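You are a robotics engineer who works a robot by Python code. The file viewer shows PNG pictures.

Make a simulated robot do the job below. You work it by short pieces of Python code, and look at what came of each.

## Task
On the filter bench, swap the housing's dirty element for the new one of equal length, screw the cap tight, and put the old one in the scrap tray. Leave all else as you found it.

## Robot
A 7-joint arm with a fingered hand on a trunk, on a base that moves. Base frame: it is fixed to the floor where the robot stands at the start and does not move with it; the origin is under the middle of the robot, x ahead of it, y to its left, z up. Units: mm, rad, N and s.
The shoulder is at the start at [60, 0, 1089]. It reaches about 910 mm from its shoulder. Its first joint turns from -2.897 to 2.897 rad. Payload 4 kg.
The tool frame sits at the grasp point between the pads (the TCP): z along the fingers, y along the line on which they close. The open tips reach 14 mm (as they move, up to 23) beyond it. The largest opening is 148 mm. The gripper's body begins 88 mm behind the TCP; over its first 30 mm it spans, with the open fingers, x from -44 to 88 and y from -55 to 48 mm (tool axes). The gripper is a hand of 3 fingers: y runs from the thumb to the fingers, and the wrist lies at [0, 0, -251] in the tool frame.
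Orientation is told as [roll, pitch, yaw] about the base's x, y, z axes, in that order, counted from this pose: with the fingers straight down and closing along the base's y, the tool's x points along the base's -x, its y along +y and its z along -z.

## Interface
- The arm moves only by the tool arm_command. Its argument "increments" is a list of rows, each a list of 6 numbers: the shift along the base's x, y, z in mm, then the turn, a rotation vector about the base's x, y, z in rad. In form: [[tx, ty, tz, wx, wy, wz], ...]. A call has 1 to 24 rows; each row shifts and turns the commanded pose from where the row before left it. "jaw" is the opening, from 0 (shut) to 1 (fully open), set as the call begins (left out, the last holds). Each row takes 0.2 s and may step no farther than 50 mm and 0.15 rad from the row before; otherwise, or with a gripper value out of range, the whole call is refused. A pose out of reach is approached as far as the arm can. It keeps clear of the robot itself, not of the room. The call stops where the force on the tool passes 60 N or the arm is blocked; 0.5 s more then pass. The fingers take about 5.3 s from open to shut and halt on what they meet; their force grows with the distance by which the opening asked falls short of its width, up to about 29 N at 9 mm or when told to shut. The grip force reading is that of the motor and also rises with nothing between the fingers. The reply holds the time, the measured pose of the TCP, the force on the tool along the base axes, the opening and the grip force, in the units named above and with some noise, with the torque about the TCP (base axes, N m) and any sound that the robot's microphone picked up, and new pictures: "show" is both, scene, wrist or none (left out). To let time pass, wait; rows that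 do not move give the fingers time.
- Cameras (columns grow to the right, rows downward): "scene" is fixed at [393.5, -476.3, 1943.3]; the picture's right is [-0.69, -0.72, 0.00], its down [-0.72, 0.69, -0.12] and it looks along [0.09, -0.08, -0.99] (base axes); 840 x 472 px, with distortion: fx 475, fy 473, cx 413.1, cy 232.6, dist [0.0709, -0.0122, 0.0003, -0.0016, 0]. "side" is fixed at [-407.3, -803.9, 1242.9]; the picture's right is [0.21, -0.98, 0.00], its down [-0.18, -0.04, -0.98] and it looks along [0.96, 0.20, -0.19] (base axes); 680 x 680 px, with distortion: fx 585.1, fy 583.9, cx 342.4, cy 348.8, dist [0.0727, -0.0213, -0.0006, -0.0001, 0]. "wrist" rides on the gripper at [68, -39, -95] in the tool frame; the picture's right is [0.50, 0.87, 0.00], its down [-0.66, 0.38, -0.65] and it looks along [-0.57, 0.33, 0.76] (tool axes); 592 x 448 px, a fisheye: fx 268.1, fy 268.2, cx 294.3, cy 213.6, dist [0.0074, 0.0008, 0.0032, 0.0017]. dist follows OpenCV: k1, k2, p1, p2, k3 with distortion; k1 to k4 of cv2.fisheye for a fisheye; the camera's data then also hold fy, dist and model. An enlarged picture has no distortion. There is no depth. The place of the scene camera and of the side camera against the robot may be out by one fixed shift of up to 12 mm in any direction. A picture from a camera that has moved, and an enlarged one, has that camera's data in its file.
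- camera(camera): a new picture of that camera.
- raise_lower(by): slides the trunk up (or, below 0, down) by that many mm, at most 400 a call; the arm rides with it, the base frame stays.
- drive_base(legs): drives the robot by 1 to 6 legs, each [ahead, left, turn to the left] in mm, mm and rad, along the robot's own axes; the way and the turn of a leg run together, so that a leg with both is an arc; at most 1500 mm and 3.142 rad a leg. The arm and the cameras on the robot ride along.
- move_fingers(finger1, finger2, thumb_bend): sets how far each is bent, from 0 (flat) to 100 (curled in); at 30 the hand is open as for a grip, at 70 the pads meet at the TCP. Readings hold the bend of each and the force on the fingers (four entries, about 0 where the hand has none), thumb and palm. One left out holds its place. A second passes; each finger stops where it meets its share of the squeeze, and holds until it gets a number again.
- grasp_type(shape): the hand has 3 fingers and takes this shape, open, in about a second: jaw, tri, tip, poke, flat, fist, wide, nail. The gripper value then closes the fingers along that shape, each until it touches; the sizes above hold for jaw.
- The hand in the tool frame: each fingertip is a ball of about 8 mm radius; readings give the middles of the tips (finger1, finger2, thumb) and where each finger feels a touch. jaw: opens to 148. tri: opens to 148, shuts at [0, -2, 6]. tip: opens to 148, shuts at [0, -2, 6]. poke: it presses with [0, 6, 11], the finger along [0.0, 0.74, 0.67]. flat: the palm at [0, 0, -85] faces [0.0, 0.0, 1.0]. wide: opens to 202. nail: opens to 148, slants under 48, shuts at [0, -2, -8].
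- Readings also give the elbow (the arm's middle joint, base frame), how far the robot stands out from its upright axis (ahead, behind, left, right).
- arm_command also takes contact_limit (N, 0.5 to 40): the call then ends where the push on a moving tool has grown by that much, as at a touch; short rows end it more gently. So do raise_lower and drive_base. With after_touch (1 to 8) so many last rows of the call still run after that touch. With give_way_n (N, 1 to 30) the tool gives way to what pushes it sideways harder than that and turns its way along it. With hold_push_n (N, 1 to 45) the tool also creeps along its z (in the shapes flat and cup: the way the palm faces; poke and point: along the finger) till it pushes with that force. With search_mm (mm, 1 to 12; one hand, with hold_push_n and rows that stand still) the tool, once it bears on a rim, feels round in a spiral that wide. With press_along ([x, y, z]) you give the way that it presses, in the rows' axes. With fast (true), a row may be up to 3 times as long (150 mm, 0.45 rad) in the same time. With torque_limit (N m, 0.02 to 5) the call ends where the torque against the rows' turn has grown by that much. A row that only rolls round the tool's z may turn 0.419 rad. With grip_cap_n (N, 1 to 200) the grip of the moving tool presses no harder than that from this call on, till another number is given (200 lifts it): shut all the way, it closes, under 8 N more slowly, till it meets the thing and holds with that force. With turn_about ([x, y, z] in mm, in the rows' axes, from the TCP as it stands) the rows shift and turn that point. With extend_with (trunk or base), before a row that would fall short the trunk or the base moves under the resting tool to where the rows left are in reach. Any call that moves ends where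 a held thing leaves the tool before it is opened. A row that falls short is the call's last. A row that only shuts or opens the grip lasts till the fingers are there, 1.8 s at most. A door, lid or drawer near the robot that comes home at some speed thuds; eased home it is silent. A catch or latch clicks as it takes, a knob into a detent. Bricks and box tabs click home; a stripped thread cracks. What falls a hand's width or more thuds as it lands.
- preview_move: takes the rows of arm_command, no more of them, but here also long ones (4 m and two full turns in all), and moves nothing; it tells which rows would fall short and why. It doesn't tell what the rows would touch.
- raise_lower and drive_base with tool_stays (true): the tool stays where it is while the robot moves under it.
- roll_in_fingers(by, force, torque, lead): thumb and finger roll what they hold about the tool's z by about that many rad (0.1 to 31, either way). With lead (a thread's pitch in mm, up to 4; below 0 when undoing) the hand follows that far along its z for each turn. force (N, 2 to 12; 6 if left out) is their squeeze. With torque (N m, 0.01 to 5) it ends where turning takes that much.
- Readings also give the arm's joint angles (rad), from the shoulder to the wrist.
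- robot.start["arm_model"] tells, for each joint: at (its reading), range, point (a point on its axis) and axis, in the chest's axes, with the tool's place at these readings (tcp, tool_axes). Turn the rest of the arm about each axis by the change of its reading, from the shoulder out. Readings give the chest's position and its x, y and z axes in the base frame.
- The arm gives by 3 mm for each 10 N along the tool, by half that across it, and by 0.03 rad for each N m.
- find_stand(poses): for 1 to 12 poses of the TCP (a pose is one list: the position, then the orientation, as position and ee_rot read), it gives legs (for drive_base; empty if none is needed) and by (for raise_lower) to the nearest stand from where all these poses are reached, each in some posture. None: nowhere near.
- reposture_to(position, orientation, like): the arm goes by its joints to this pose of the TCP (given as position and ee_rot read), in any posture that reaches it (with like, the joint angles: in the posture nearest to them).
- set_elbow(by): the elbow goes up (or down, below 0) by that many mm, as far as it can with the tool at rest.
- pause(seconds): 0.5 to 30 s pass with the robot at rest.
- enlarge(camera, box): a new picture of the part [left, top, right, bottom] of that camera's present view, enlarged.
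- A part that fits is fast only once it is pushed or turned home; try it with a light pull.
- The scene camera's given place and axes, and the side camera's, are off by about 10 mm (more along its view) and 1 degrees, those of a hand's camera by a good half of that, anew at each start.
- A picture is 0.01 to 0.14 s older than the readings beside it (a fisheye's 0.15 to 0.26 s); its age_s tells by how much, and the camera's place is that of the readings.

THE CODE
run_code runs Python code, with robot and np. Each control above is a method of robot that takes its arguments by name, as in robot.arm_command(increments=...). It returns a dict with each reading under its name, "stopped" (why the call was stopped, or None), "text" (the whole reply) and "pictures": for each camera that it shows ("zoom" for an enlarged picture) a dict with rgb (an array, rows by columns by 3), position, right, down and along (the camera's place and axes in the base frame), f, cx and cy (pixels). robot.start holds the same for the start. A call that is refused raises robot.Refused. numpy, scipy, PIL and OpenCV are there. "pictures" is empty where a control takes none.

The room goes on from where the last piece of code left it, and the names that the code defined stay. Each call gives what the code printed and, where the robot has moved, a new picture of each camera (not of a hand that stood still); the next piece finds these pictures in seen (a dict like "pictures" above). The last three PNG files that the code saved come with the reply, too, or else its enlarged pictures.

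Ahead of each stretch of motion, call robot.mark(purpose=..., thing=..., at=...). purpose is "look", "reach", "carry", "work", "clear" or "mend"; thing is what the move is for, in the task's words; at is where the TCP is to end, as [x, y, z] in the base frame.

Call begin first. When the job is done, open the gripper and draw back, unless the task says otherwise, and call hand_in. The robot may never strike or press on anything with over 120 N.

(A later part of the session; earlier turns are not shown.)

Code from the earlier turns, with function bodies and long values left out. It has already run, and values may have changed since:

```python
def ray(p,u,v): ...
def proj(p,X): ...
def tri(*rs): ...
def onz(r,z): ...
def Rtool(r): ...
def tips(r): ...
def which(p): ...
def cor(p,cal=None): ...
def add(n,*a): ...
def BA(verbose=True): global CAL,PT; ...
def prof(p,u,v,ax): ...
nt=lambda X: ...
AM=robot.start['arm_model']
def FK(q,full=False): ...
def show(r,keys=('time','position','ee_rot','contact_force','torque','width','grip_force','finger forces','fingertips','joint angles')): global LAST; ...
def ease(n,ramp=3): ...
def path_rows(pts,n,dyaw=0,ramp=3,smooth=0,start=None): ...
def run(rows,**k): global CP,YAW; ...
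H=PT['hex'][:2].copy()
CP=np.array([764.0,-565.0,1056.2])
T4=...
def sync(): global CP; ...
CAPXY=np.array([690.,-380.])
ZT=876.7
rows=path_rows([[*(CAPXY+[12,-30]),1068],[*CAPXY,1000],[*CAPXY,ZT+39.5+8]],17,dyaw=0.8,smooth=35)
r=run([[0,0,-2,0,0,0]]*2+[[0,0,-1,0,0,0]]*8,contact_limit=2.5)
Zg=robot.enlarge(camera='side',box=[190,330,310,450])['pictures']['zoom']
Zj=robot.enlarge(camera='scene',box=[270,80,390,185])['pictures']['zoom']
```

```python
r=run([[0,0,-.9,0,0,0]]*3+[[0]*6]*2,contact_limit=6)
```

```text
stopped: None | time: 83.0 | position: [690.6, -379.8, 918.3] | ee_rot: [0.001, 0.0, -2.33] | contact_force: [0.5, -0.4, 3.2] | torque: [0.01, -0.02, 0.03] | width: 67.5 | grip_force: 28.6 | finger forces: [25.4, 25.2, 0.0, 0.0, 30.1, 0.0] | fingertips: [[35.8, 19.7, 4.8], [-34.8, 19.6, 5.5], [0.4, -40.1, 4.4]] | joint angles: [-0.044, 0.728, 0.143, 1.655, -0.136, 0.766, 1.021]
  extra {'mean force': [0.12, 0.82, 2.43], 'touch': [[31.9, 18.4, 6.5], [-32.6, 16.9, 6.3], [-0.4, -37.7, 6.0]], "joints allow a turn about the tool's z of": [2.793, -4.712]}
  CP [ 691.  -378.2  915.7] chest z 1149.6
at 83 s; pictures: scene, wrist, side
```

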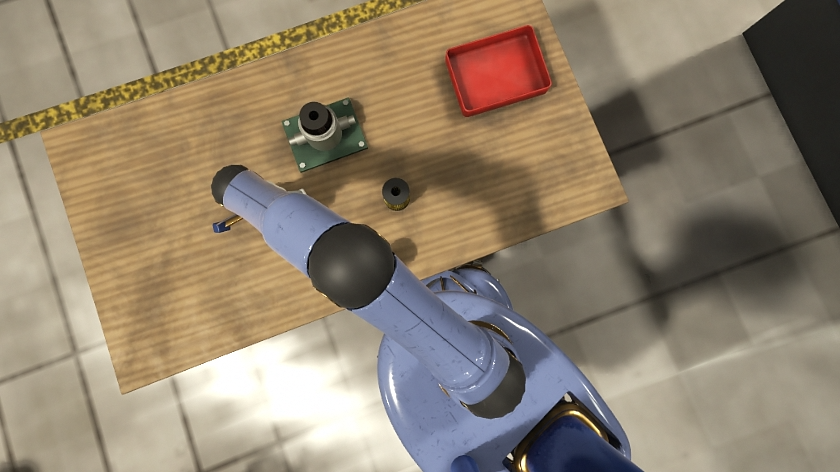

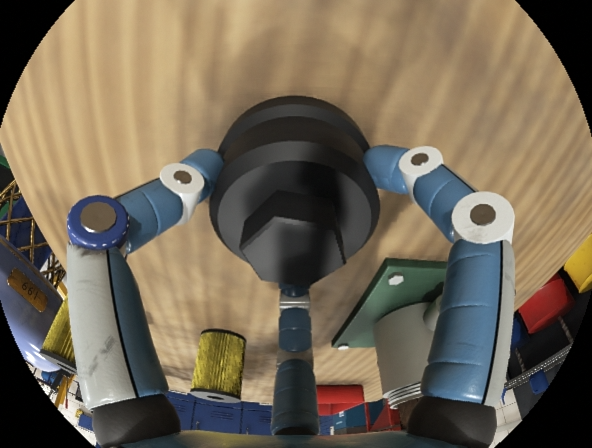

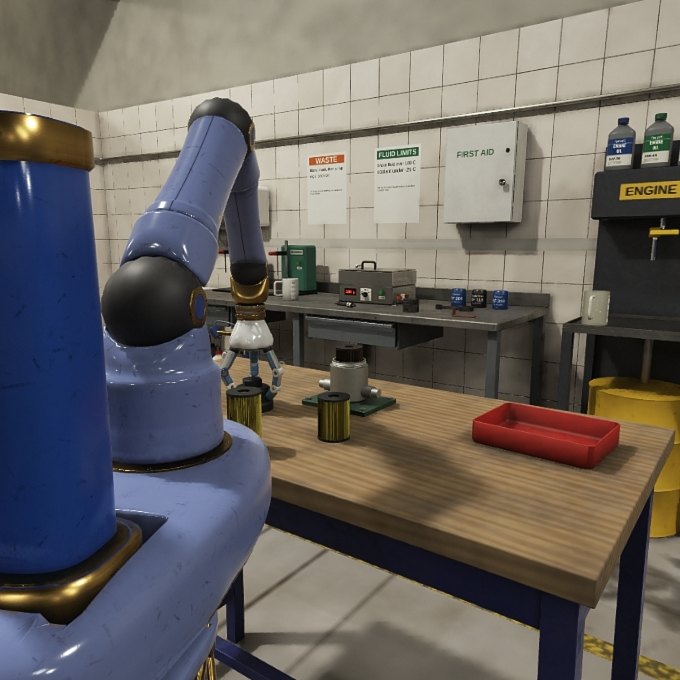

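```python
CAPXY=np.array([690.7,-379.2]);CAPZ=918.2;WCAP=seen['wrist']
robot.mark(purpose='clear',thing='housing cap',at=[*CAPXY,970])
r=run(np.zeros((1,6)),jaw=0.62);sync()
print(onz(ray(cor(Zj),346.5,160.5),1003.3))
H=np.array([764.5,-565.7])
robot.mark(purpose='reach',thing='dirty element',at=[*H,998])
rows=path_rows([[*CAPXY,990],[*(CAPXY+[15,-38]),1048],[*H,1052],[*H,998]],19,dyaw=0.8,smooth=22)
r=run(rows)
Zg=robot.enlarge(camera='side',box=[290,280,410,410])['pictures']['zoom']
```

```text
stopped: None | time: 84.7 | position: [690.7, -379.7, 918.4] | ee_rot: [0.001, -0.002, -2.33] | contact_force: [-0.4, 0.0, 0.3] | torque: [-0.02, -0.01, -0.04] | width: 91.2 | grip_force: 0.1 | finger forces: [0.0, 0.1, 0.1, 0.0, 0.1, 0.1] | fingertips: [[47.1, 26.9, 5.5], [-46.2, 27.3, 6.3], [0.3, -53.8, 6.4]] | joint angles: [-0.045, 0.73, 0.143, 1.653, -0.136, 0.77, 1.019]
  extra {'mean force': [0.08, -0.09, 0.2], "joints allow a turn about the tool's z of": [2.793, -4.712]}
  CP [ 691.  -378.2  915.7] chest z 1149.6
[ 764.7 -565.2 1003.3]
stopped: None | time: 89.0 | position: [763.8, -566.0, 996.8] | ee_rot: [-0.004, 0.001, -1.536] | contact_force: [0.0, -0.6, -0.1] | torque: [0.01, 0.0, -0.01] | width: 91.3 | grip_force: 0.1 | finger forces: [0.0, 0.0, 0.1, 0.0, 0.1, 0.0] | fingertips: [[47.1, 26.9, 5.5], [-46.2, 27.3, 6.3], [0.3, -53.8, 6.4]] | joint angles: [0.344, 0.833, 0.264, 1.194, -0.215, 1.145, -0.099]
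  extra {"joints allow a turn about the tool's z of": [3.491, -3.316]}
  CP [ 764.5 -565.7  998. ] chest z 1149.6
at 89 s; pictures: scene, wrist, side, 101_zoom.png
```

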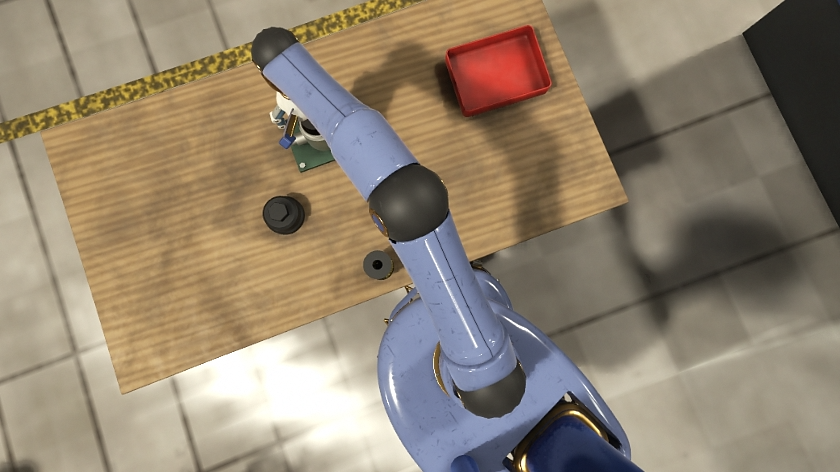

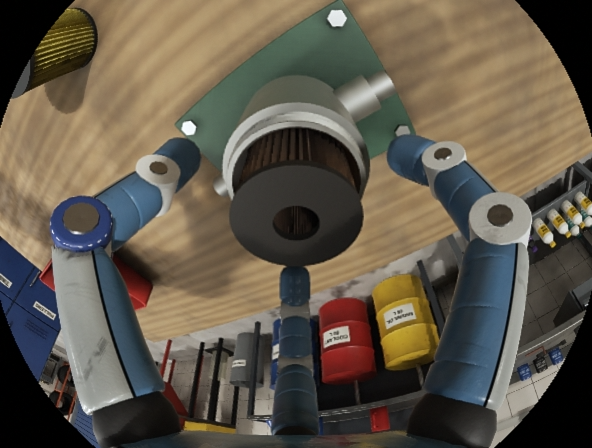

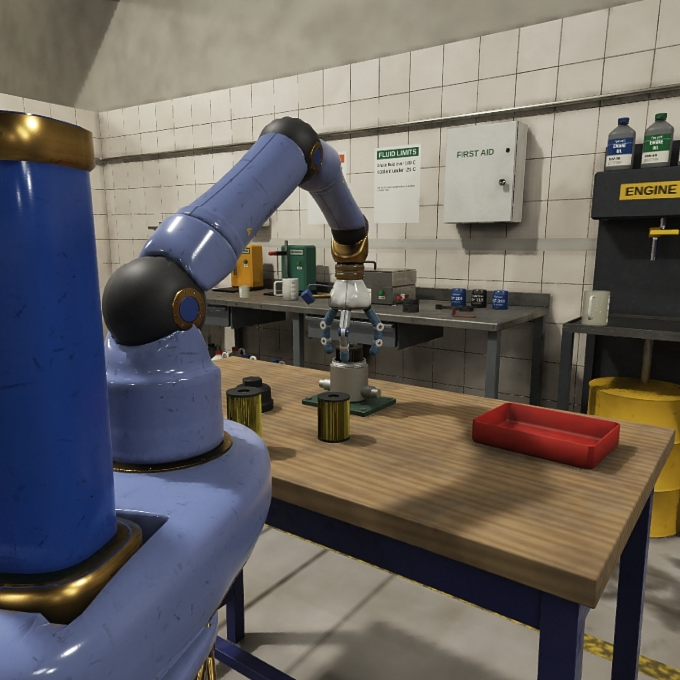

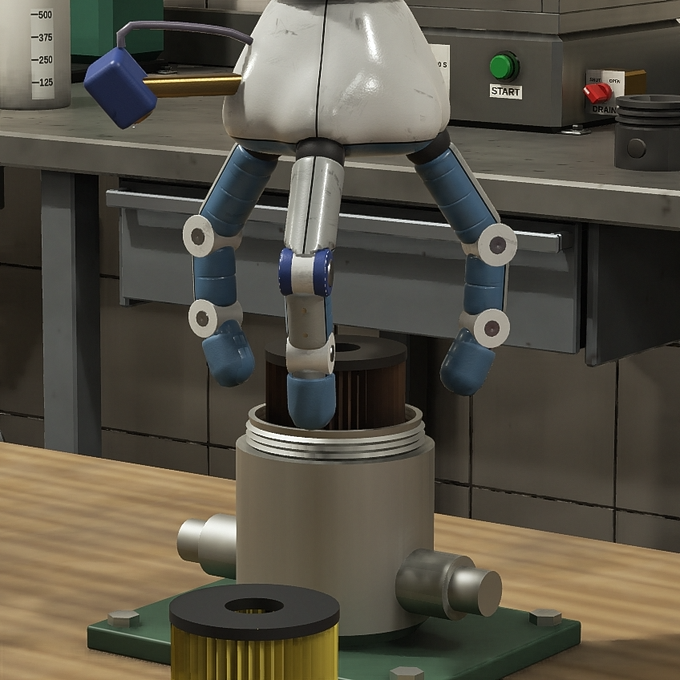

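```python
WOLD0=seen['wrist'];ROLD0=LAST
r=run(np.zeros((1,6)),jaw=0.0,grip_cap_n=20)
if r['grip_force']<15: r=run(np.zeros((2,6)))
ROLD=r;WOLD=robot.camera(camera='wrist')['pictures']['wrist'];sync()
assert 45<r['width']<62
robot.mark(purpose='work',thing='dirty element',at=[*H,1092])
r=run([[0,0,d,0,0,0] for d in (1,2,2,2,3,3,4,4)],contact_limit=35)
print(r['text'])
Zg=robot.enlarge(camera='side',box=[290,280,410,410])['pictures']['zoom']
```

```text
stopped: None | time: 91.2 | position: [763.8, -565.9, 996.5] | ee_rot: [-0.004, 0.001, -1.536] | contact_force: [0.3, -0.5, -0.5] | torque: [0.02, 0.02, 0.0] | width: 51.7 | grip_force: 19.9 | finger forces: [18.0, 16.9, 0.0, 0.0, 17.3, 0.0] | fingertips: [[28.4, 15.8, 4.2], [-28.3, 16.5, 5.0], [0.2, -32.4, 4.8]] | joint angles: [0.344, 0.833, 0.264, 1.196, -0.213, 1.145, -0.099]
  extra {'mean force': [-0.12, -0.16, -0.07], 'touch': [[24.8, 13.5, 5.5], [-24.6, 15.7, 4.2], [-0.5, -27.1, 5.2]], "joints allow a turn about the tool's z of": [3.491, -3.316]}
  CP [ 764.5 -565.7  998. ] chest z 1149.6
stopped: None | time: 93.2 | position: [762.7, -565.1, 1017.4] | ee_rot: [-0.004, 0.001, -1.536] | contact_force: [0.3, 0.5, -0.7] | torque: [0.02, 0.02, 0.01] | width: 51.8 | grip_force: 20.2 | finger forces: [17.5, 17.9, 0.0, 0.0, 17.4, 0.1] | fingertips: [[28.1, 16.7, 5.2], [-28.7, 16.2, 5.0], [0.2, -32.4, 4.8]] | joint angles: [0.344, 0.806, 0.267, 1.175, -0.206, 1.189, -0.105]
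  extra {'touch': [[24.6, 13.8, 5.2], [-24.2, 14.7, 5.1], [0.0, -26.8, 4.8]], "joints allow a turn about the tool's z of": [3.491, -3.316]}
  CP [ 763.8 -565.9 1017.5] chest z 1149.6
time: 93.2
position: [762.7, -565.1, 1017.4]
ee_rot: [-0.004, 0.001, -1.536]
contact_force: [0.3, 0.5, -0.7]
torque: [0.02, 0.02, 0.01]
width: 51.8
grip_force: 20.2
shape: jaw
bend: [57.0, 57.0, 56.0]
finger forces: [17.5, 17.9, 0.0, 0.0, 17.4, 0.1]
fingertips: [[28.1, 16.7, 5.2], [-28.7, 16.2, 5.0], [0.2, -32.4, 4.8]]
touch: [[24.6, 13.8, 5.2], [-24.2, 14.7, 5.1], [0.0, -26.8, 4.8]]
joint angles: [0.344, 0.806, 0.267, 1.175, -0.206, 1.189, -0.105]
elbow: [449.5, -535.5, 1357.5]
joints allow a turn about the tool's z of: [3.491, -3.316]
trunk travel left (down, up): [-585.0, 5.0]
robot x, y, heading: [135.9, -456.0, 0.013]
stands out: [675.0, 322.0, 365.0, 303.0]
chest position: [136.4, -458.1, 1149.6]
chest axes: [[1.0, 0.0092, -0.0001], [-0.0092, 1.0, -0.0001], [0.0001, 0.0001, 1.0]]
at 93 s; pictures: scene, wrist, side, 106_zoom.png
```

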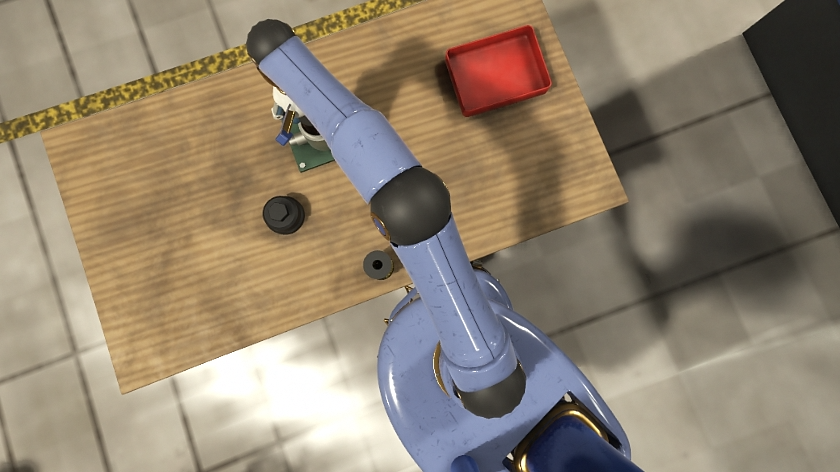

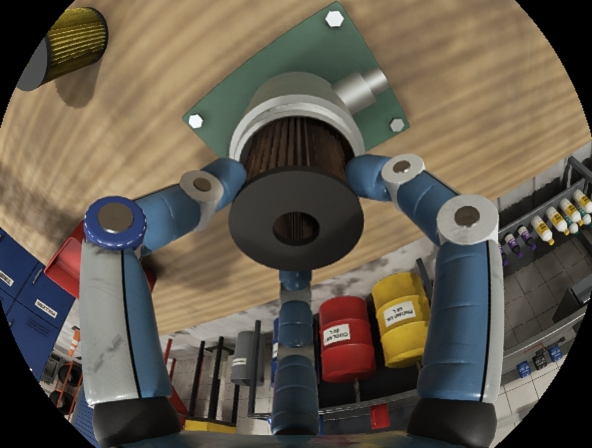

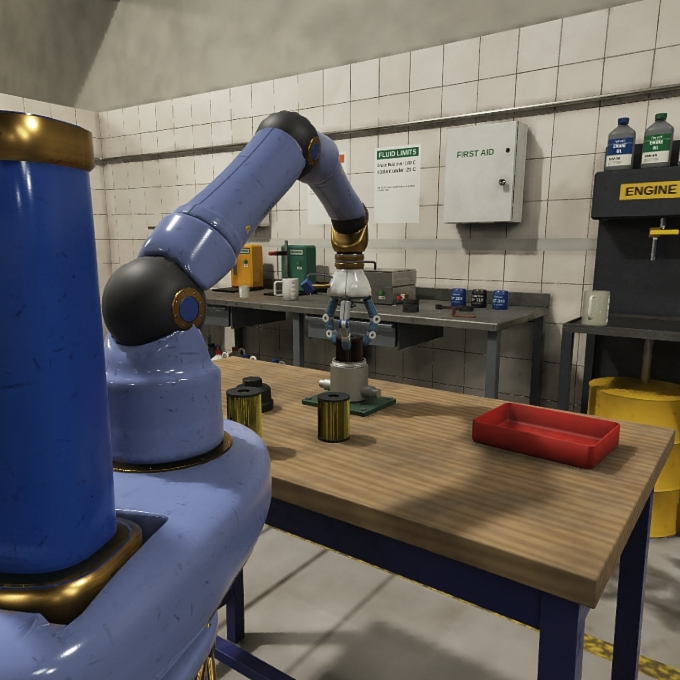

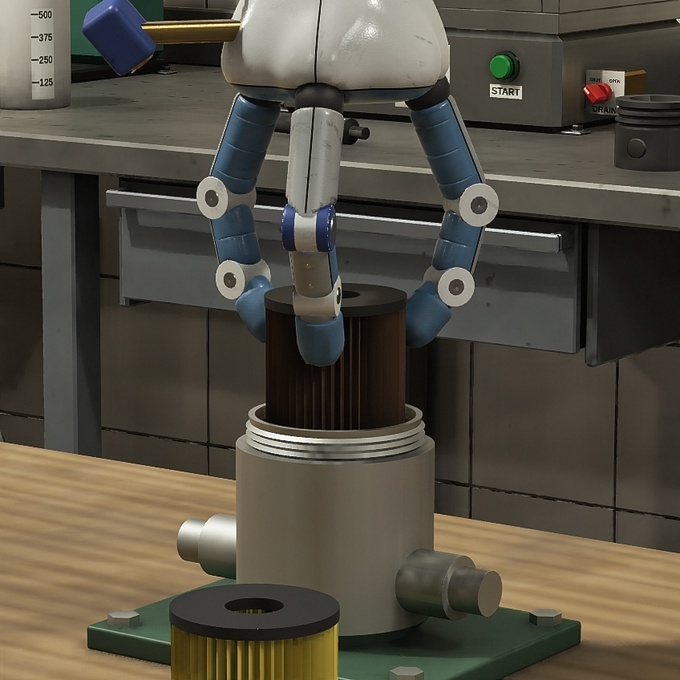

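```python
TRAY=np.array([599.,-915.])
robot.mark(purpose='carry',thing='dirty element',at=[*TRAY,976])
r=run(path_rows([CP+[0.8,-0.4,76]],7,ramp=3))
Zg=robot.enlarge(camera='side',box=[290,280,410,410])['pictures']['zoom']
```

```text
stopped: None | time: 94.8 | position: [764.1, -566.3, 1093.8] | ee_rot: [-0.003, 0.0, -1.526] | contact_force: [0.3, -0.3, -0.9] | torque: [0.0, 0.0, 0.02] | width: 51.8 | grip_force: 20.5 | finger forces: [17.5, 17.9, 0.0, 0.1, 17.5, 0.1] | fingertips: [[28.1, 16.7, 5.2], [-28.7, 16.2, 5.0], [0.2, -32.4, 4.8]] | joint angles: [0.335, 0.756, 0.272, 1.026, -0.188, 1.382, -0.133]
  extra {'touch': [[24.9, 14.1, 5.6], [-23.6, 15.1, 4.7], [-1.5, -27.4, 5.3]], "joints allow a turn about the tool's z of": [3.491, -3.142]}
  CP [ 764.6 -566.3 1093.5] chest z 1149.6
at 95 s; pictures: scene, wrist, side, 109_zoom.png
```

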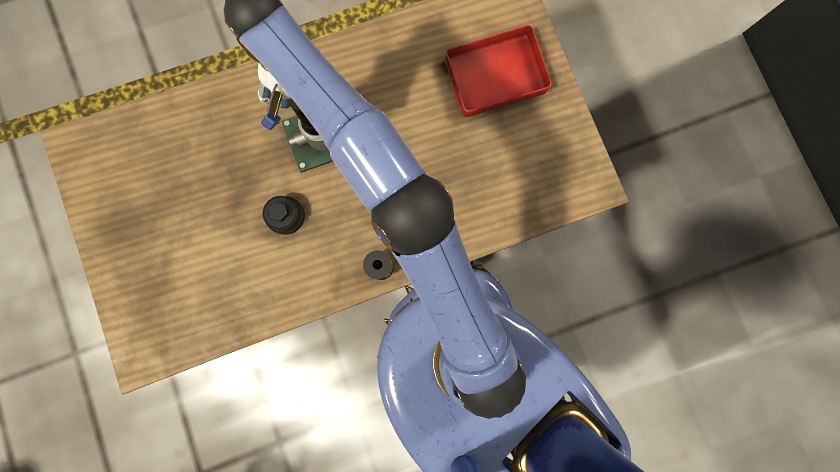

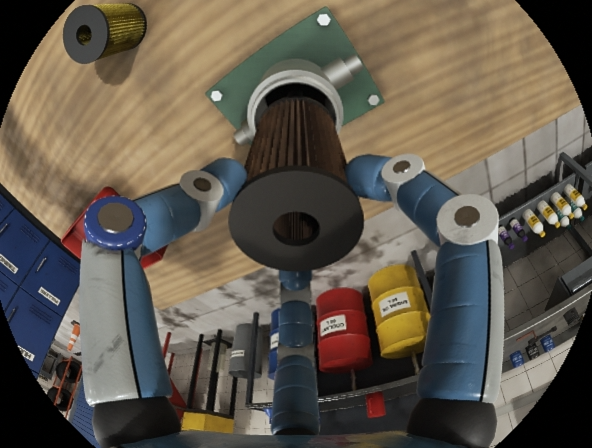

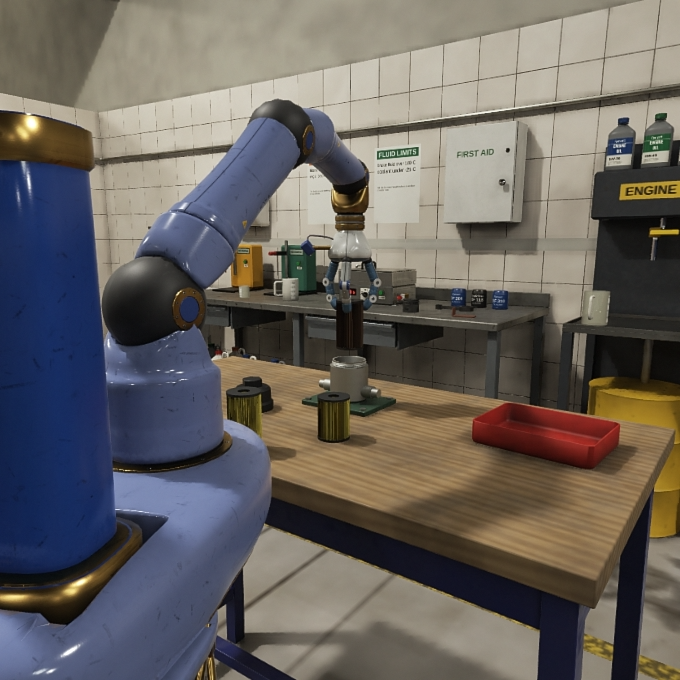

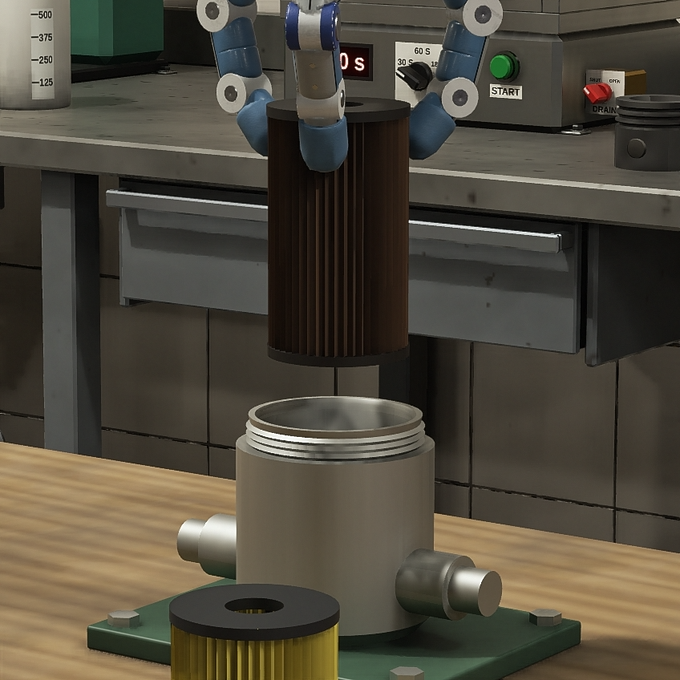

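```python
print([prof(Zg,*uv,H) for uv in [(267,104),(410,104),(268,354),(409,354)]])
WOLDUP=seen['wrist'];ROLDUP=LAST;ZOLDUP=Zg
rows=path_rows([[*(TRAY+[10,22]),1055],[*TRAY,1020],[*TRAY,984]],17,dyaw=0.0,smooth=25)
print(robot.preview_move(increments=rows.tolist())['text'])
r=run(rows)
r=run([[0,0,-2,0,0,0]]*2+[[0,0,-1.2,0,0,0]]*9,contact_limit=4)
print(r['text'])
Zg=robot.enlarge(camera='side',box=[460,330,630,490])['pictures']['zoom']
Zj=robot.enlarge(camera='scene',box=[270,80,390,185])['pictures']['zoom']
```

```text
[(-27.6, 1100.7), (28.7, 1100.8), (-27.4, 1000.5), (29.0, 1000.7)]
every row is in reach
fingertips at the last pose, as now bent (base frame): [[615.0, -886.0, 979.0], [617.0, -944.0, 979.0], [567.0, -917.0, 979.0]]
stopped: None | time: 98.6 | position: [600.2, -917.0, 985.7] | ee_rot: [-0.005, 0.0, -1.526] | contact_force: [-0.3, 1.1, -1.2] | torque: [0.0, -0.02, 0.01] | width: 51.8 | grip_force: 20.1 | finger forces: [17.6, 18.0, 0.0, 0.0, 17.4, 0.1] | fingertips: [[28.1, 16.7, 5.2], [-28.7, 16.2, 5.0], [0.2, -32.4, 4.8]] | joint angles: [0.953, 0.963, 0.209, 0.972, -0.183, 1.225, -0.803]
  extra {'touch': [[24.7, 13.7, 4.5], [-24.6, 15.2, 5.2], [-0.8, -27.4, 5.4]], "joints allow a turn about the tool's z of": [4.189, -2.443]}
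  CP [ 599. -915.  984.] chest z 1150.1
stopped: stopped in row 9: the force on the tool changed by as much as was asked; the commanded pose now lies on the row's line, as far along as the tool got | time: 100.8 | position: [599.8, -915.3, 975.3] | ee_rot: [-0.003, 0.0, -1.526] | contact_force: [-0.6, -0.2, -0.1] | torque: [-0.04, 0.03, -0.03] | width: 52.1 | grip_force: 20.3 | finger forces: [19.0, 17.9, 0.0, 0.1, 18.6, 0.1] | fingertips: [[28.1, 16.7, 5.2], [-28.7, 16.2, 5.0], [0.2, -32.4, 4.8]] | joint angles: [0.953, 0.97, 0.206, 0.99, -0.185, 1.199, -0.801]
  extra {'touch': [[24.6, 14.0, 5.0], [-24.0, 15.0, 4.7], [-1.0, -27.0, 4.7]], "joints allow a turn about the tool's z of": [4.189, -2.443], 'stopped in row 9': "the force on the tool changed by as much as was asked; the commanded pose now lies on the row's line, as far along as the tool got"}
  CP [ 599.8 -915.3  975.3] chest z 1150.0
time: 100.8
position: [599.8, -915.3, 975.3]
ee_rot: [-0.003, 0.0, -1.526]
contact_force: [-0.6, -0.2, -0.1]
torque: [-0.04, 0.03, -0.03]
width: 52.1
grip_force: 20.3
shape: jaw
bend: [57.0, 57.0, 56.0]
finger forces: [19.0, 17.9, 0.0, 0.1, 18.6, 0.1]
fingertips: [[28.1, 16.7, 5.2], [-28.7, 16.2, 5.0], [0.2, -32.4, 4.8]]
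touch: [[24.6, 14.0, 5.0], [-24.0, 15.0, 4.7], [-1.0, -27.0, 4.7]]
joint angles: [0.953, 0.97, 0.206, 0.99, -0.185, 1.199, -0.801]
elbow: [376.8, -694.7, 1310.7]
joints allow a turn about the tool's z of: [4.189, -2.443]
trunk travel left (down, up): [-585.0, 5.0]
robot x, y, heading: [135.9, -456.0, 0.013]
stands out: [513.0, 322.0, 365.0, 527.0]
chest position: [136.3, -458.2, 1150.0]
chest axes: [[1.0, 0.0092, 0.0], [-0.0092, 1.0, 0.0], [0.0, 0.0, 1.0]]
stopped in row 9: the force on the tool changed by as much as was asked; the commanded pose now lies on the row's line, as far along as the tool got
at 101 s; pictures: scene, wrist, side, 114_zoom.png, 115_zoom.png
```

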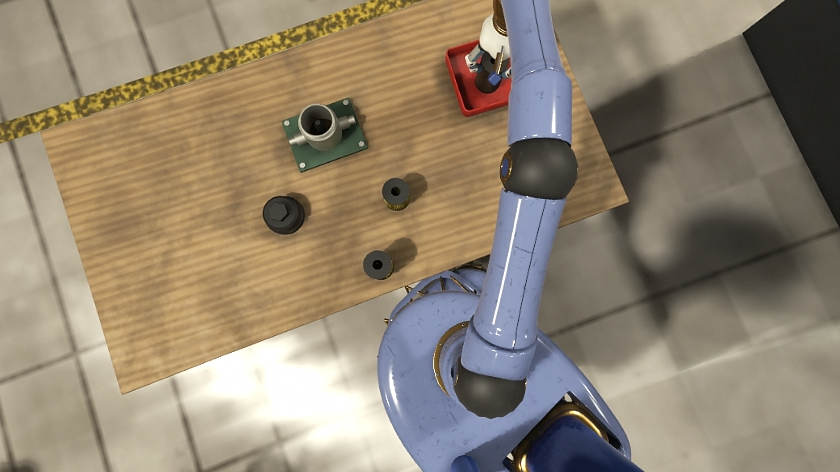

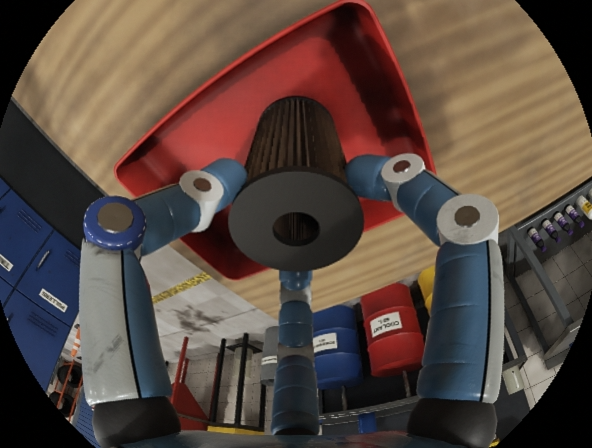

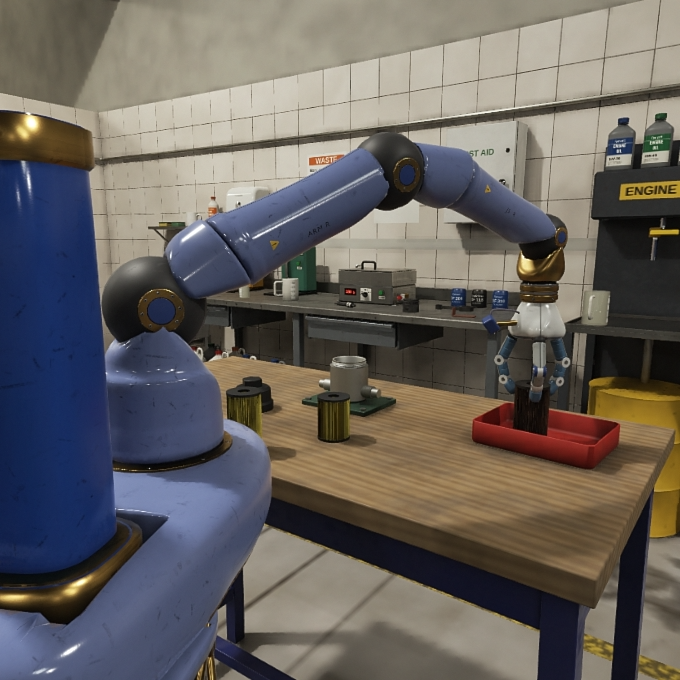

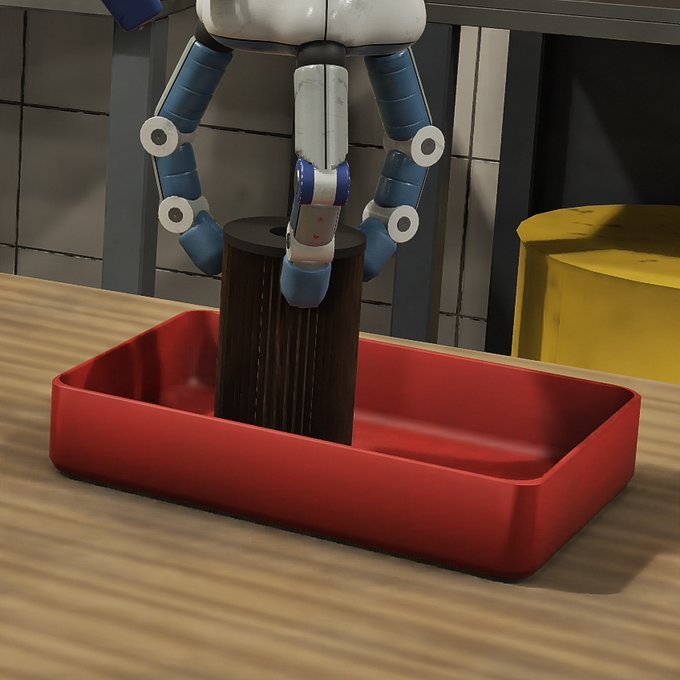

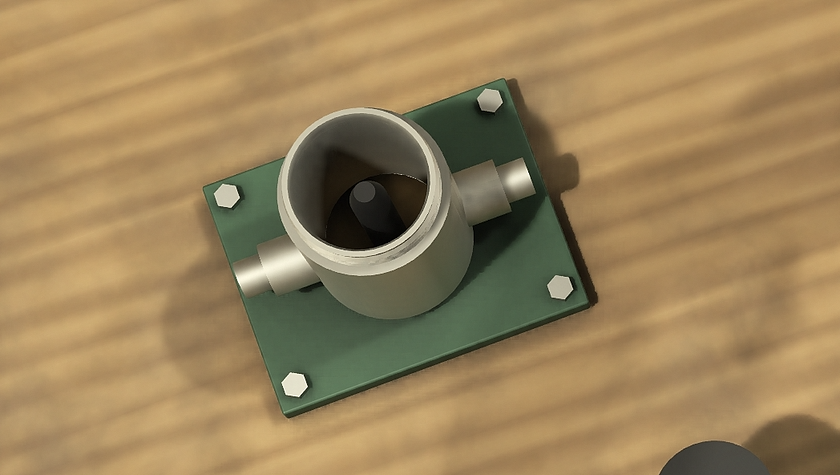

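```python
robot.mark(purpose='clear',thing='dirty element',at=[*TRAY,1030])
r=run(np.zeros((1,6)),jaw=0.56);sync()
LG=PT['long'][:2].copy()
rows=path_rows([[*CP[:2],1032],[*(LG+[25,-40]),1035],[*LG,1015]],20,dyaw=1.0,smooth=22)
print(np.abs(rows).max(0),np.linalg.norm(rows[:,:3],axis=1).max())
print((CP+np.cumsum(rows[:,:3],0)).round())
print(robot.preview_move(increments=rows.tolist()+[[0,0,-41,0,0,0]])['text'])
```

```text
stopped: None | time: 102.2 | position: [599.7, -915.3, 975.1] | ee_rot: [-0.003, 0.0, -1.526] | contact_force: [0.4, 0.7, 0.3] | torque: [-0.03, 0.0, -0.04] | width: 81.6 | grip_force: 0.0 | finger forces: [0.0, 0.1, 0.1, 0.1, 0.1, 0.1] | fingertips: [[42.2, 24.9, 6.2], [-41.9, 25.3, 6.0], [0.3, -49.2, 6.0]] | joint angles: [0.953, 0.97, 0.206, 0.99, -0.185, 1.199, -0.801]
  extra {'mean force': [0.23, -0.2, 0.5], "joints allow a turn about the tool's z of": [4.189, -2.443]}
  CP [ 599.8 -915.3  975.3] chest z 1150.1
[12.177 29.369 22.745  0.     0.     0.056] 30.3711001048442
[[ 600. -915.  985.]
 [ 600. -915. 1005.]
 [ 598. -908. 1028.]
 [ 591. -882. 1032.]
 [ 583. -853. 1032.]
 [ 576. -823. 1033.]
 [ 568. -794. 1033.]
 [ 560. -765. 1033.]
 [ 552. -735. 1033.]
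 [ 545. -706. 1033.]
 [ 537. -677. 1034.]
 [ 529. -647. 1034.]
 [ 521. -618. 1034.]
 [ 514. -589. 1034.]
 [ 506. -559. 1035.]
 [ 498. -530. 1035.]
 [ 490. -501. 1034.]
 [ 478. -475. 1027.]
 [ 468. -459. 1019.]
 [ 463. -451. 1015.]]
every row is in reach
fingertips at the last pose, as now bent (base frame): [[439.0, -408.0, 968.0], [512.0, -451.0, 968.0], [438.0, -494.0, 968.0]]
at 102 s; pictures: scene, wrist, side
```

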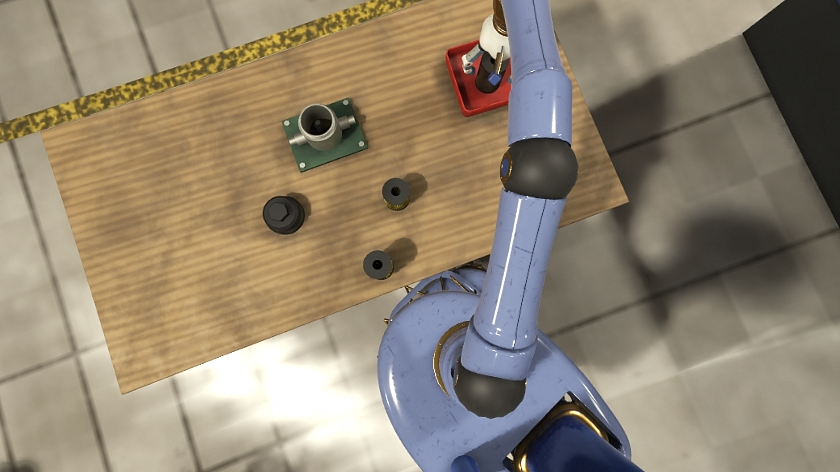

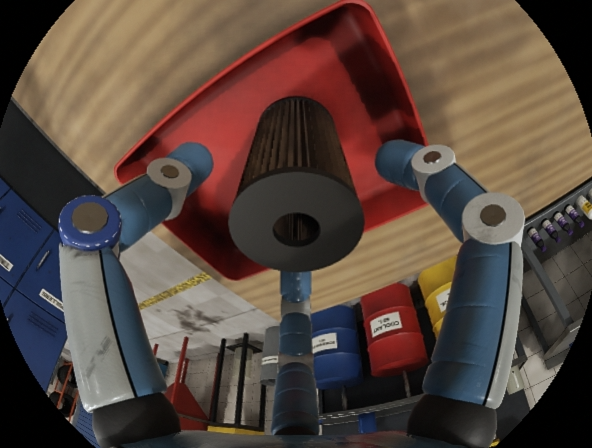

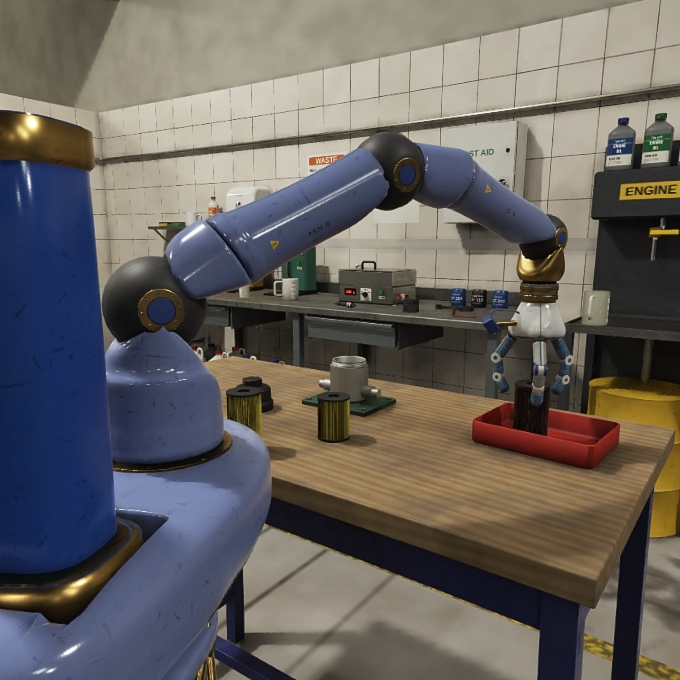

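```python
robot.mark(purpose='reach',thing='new element of equal length',at=[*LG,974])
r=run(rows)
Zh=robot.enlarge(camera='wrist',box=[200,60,390,250])['pictures']['zoom']
print(proj(cor(Zh),PT['long']))
```

```text
stopped: None | time: 106.7 | position: [462.6, -451.6, 1013.9] | ee_rot: [0.002, -0.004, -0.535] | contact_force: [-0.1, -0.4, 0.5] | torque: [0.01, -0.04, 0.01] | width: 81.9 | grip_force: 0.1 | finger forces: [0.0, 0.0, 0.1, 0.0, 0.0, 0.1] | fingertips: [[42.2, 24.9, 6.2], [-41.9, 25.3, 6.0], [0.3, -49.2, 6.0]] | joint angles: [0.634, -0.033, 0.644, 2.461, 0.026, 0.703, -1.035]
  extra {"joints allow a turn about the tool's z of": [4.014, -1.92]}
  CP [ 463.  -451.2 1015. ] chest z 1150.1
[[293.532 375.419]]
at 107 s; pictures: scene, wrist, side, 121_zoom.png
```

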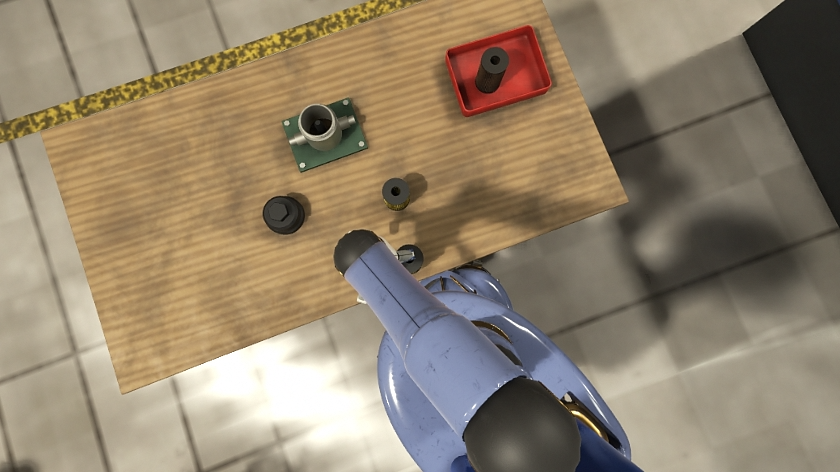

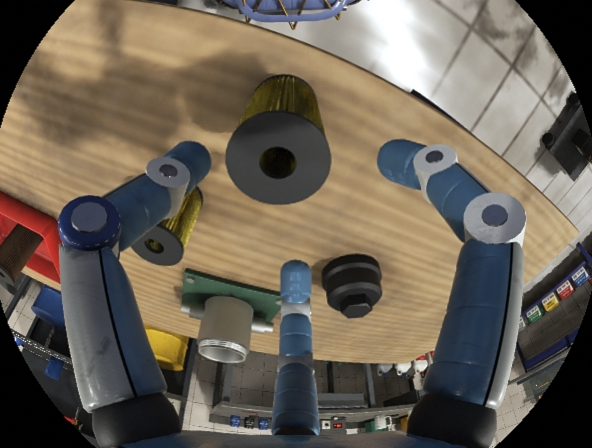

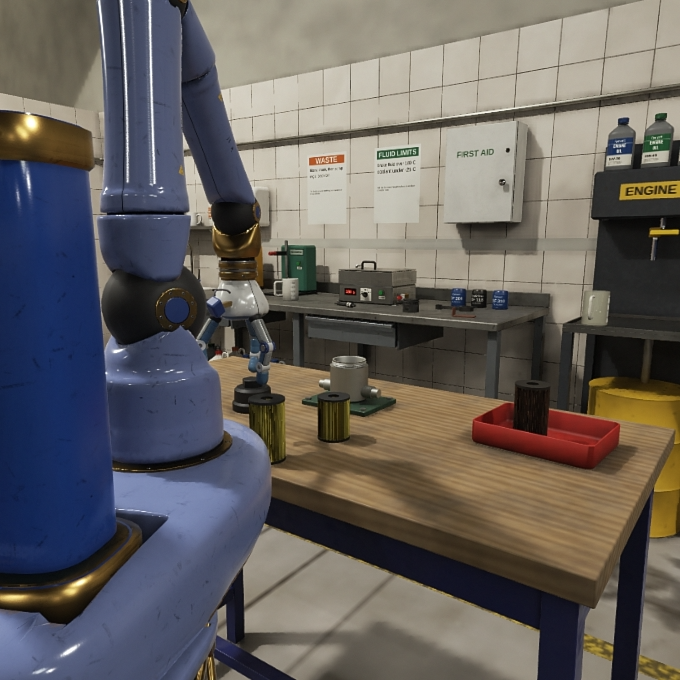

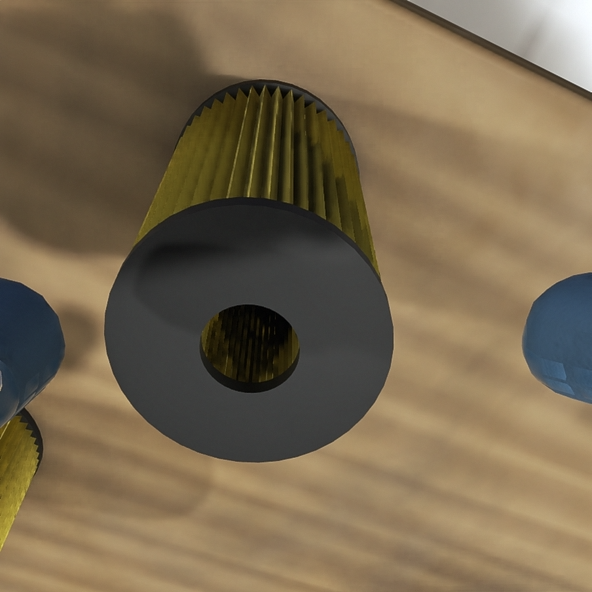

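```python
print({k:v['age_s'] for k,v in seen.items()});print(LAST['text'])
r=robot.pause(seconds=0.7);show(r);print(r['text'][-200:])
Zk=robot.enlarge(camera='scene',box=[340,205,460,305])['pictures']['zoom']
Zl=robot.enlarge(camera='side',box=[210,350,370,480])['pictures']['zoom']
Zh=robot.enlarge(camera='wrist',box=[100,40,340,250])['pictures']['zoom']
```

```text
{'scene': 0.072, 'wrist': 0.26, 'side': 0.085}
time: 106.7
position: [462.6, -451.6, 1013.9]
ee_rot: [0.002, -0.004, -0.535]
contact_force: [-0.1, -0.4, 0.5]
torque: [0.01, -0.04, 0.01]
width: 81.9
grip_force: 0.1
shape: jaw
bend: [48.0, 48.0, 48.0]
finger forces: [0.0, 0.0, 0.1, 0.0, 0.0, 0.1]
fingertips: [[42.2, 24.9, 6.2], [-41.9, 25.3, 6.0], [0.3, -49.2, 6.0]]
joint angles: [0.634, -0.033, 0.644, 2.461, 0.026, 0.703, -1.035]
elbow: [226.2, -448.6, 1486.8]
joints allow a turn about the tool's z of: [4.014, -1.92]
trunk travel left (down, up): [-585.0, 5.0]
robot x, y, heading: [135.9, -456.0, 0.013]
stands out: [404.0, 322.0, 365.0, 303.0]
chest position: [136.3, -458.1, 1150.1]
chest axes: [[1.0, 0.0092, 0.0], [-0.0092, 1.0, 0.0], [0.0, 0.0, 1.0]]
stopped: None | time: 107.4 | position: [462.7, -451.7, 1014.1] | ee_rot: [0.002, -0.004, -0.537] | contact_force: [-0.5, 0.0, 0.6] | torque: [-0.02, -0.01, -0.01] | width: 81.9 | grip_force: 0.1 | finger forces: [0.0, 0.1, 0.0, 0.0, 0.0, 0.1] | fingertips: [[42.2, 24.9, 6.2], [-41.9, 25.3, 6.0], [0.3, -49.2, 6.0]] | joint angles: [0.634, -0.033, 0.644, 2.461, 0.028, 0.705, -1.038]
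  extra {'mean force': [-0.09, 0.2, 0.07]}
bot x, y, heading: [135.9, -456.0, 0.013]
stands out: [405.0, 322.0, 365.0, 303.0]
chest position: [136.3, -458.1, 1150.1]
chest axes: [[1.0, 0.0092, 0.0], [-0.0092, 1.0, -0.0001], [0.0, 0.0001, 1.0]]
at 107 s; pictures: scene, wrist, side, 124_zoom.png, 125_zoom.png, 126_zoom.png
```

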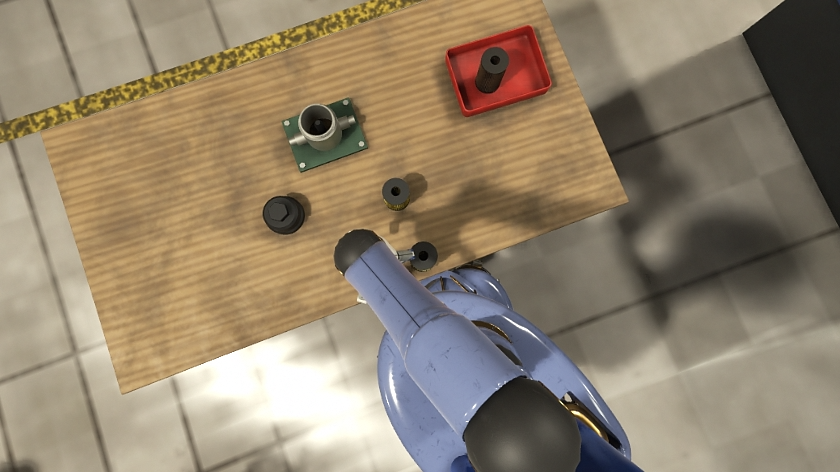

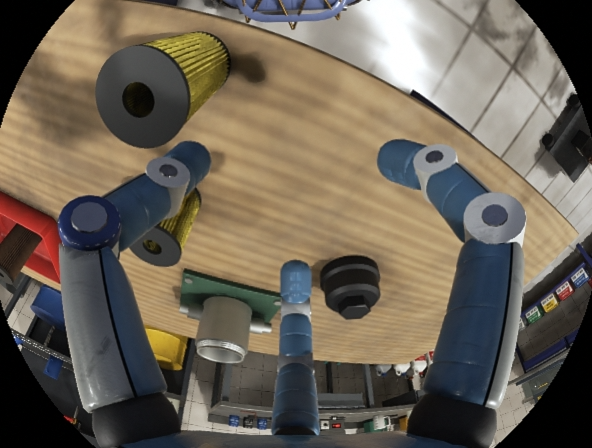

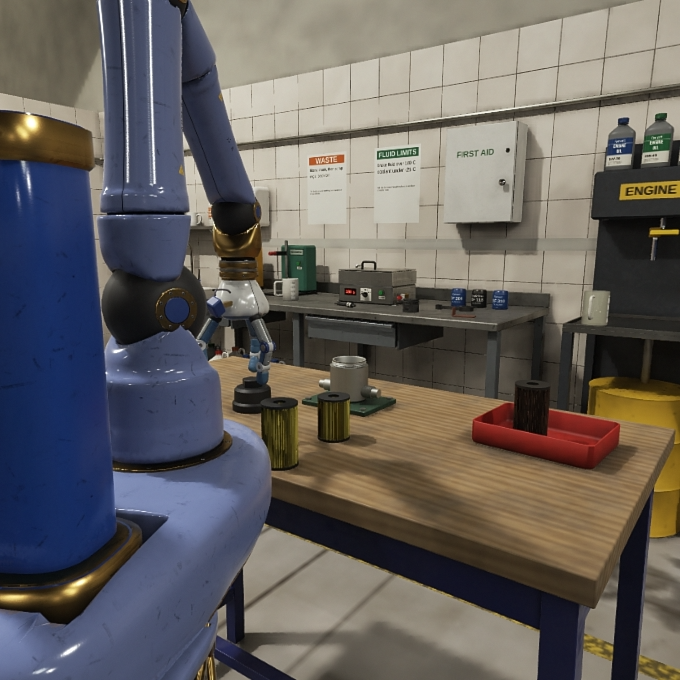

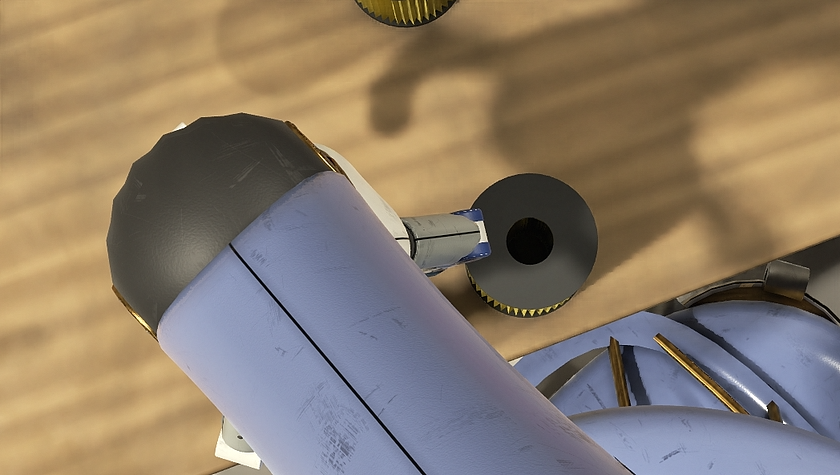

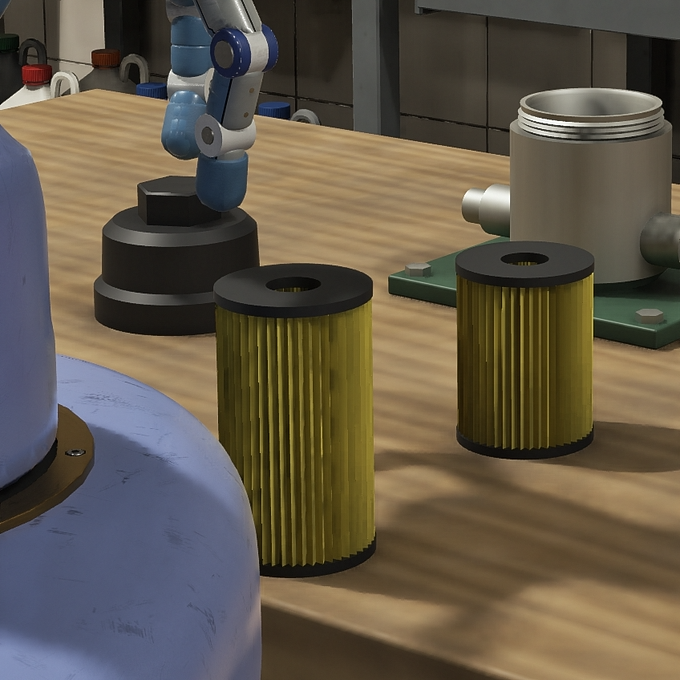

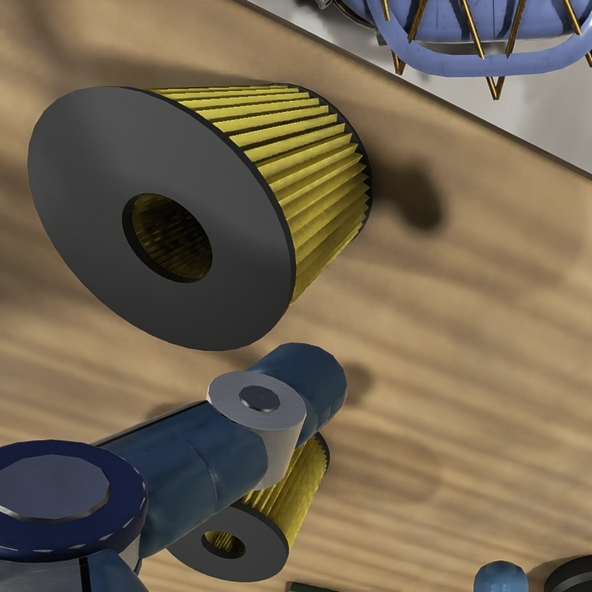

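```python
X,res=tri(ray(cor(Zk),530,241),ray(cor(Zl),293.5,284),ray(cor(Zh),168,239));print(X,res,nt(X))
print(onz(ray(cor(Zk),530,241),979.8),onz(ray(cor(Zh),168,239),979.8))
c=robot.camera(camera='side')['pictures']['side'];print(np.abs(c['rgb'][390:470,255:305].astype(int)-seen['side']['rgb'][390:470,255:305]).mean())
sync();LG=X[:2]
print(np.linalg.norm(LG-[196.3,-457.6]))
for dy in (0,-0.33,0.7,-1.3):
    print(dy,robot.preview_move(increments=[[*(LG-CP[:2]),0,0,0,dy],[0,0,-41,0,0,0]])['text'])
for q4 in (2.4,2.45,2.5,2.565):
    q=np.array(AM['at']);q[3]=q4;P=FK(q,True)[2];print(q4,np.linalg.norm(P[5]-P[1]))
```

```text
[ 413.6 -529.1  980.3] [0.7, 0.7, 1.2] (587.0, -326.3)
[ 412.9 -529.2  979.8] [ 414.8 -530.2  979.8]
0.8064166666666667
228.76087952270163
0 would fall short: row 2 (row 2: joint 4 at its end (1 is at the shoulder); short by 43.0 mm and 0.0 rad; the last pose is in reach with the trunk moved by -50.0 mm; with extend_with the robot looks for a place from which the rows are in reach)
fingertips at the last pose, as now bent (base frame): [[390.0, -486.0, 968.0], [463.0, -529.0, 968.0], [389.0, -571.0, 968.0]]
-0.33 would fall short: row 1, 2 (row 1: joint 4 at its end (1 is at the shoulder); short by 7.0 mm and 0.017 rad; the last pose is in reach with the trunk moved by -50.0 mm; with extend_with the robot looks for a place from which the rows are in reach)
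fingertips at the last pose, as now bent (base frame): [[405.0, -481.0, 968.0], [460.0, -544.0, 968.0], [376.0, -561.0, 968.0]]
0.7 would fall short: row 2 (row 2: joint 4 at its end (1 is at the shoulder); short by 42.0 mm and 0.0 rad; the last pose is in reach with the trunk moved by -50.0 mm; with extend_with the robot looks for a place from which the rows are in reach)
fingertips at the last pose, as now bent (base frame): [[368.0, -511.0, 968.0], [451.0, -497.0, 968.0], [422.0, -577.0, 968.0]]
-1.3 would fall short: row 2 (row 2: joint 4 at its end (1 is at the shoulder); short by 42.0 mm and 0.0 rad; the last pose is in reach with the trunk moved by -50.0 mm; with extend_with the robot looks for a place from which the rows are in reach)
fingertips at the last pose, as now bent (base frame): [[449.0, -495.0, 968.0], [427.0, -576.0, 968.0], [366.0, -516.0, 968.0]]
2.4 307.35469568474304
2.45 292.56049275613964
2.5 277.58537678322534
2.565 257.86321773921395
at 107 s; pictures: scene, wrist, side
```

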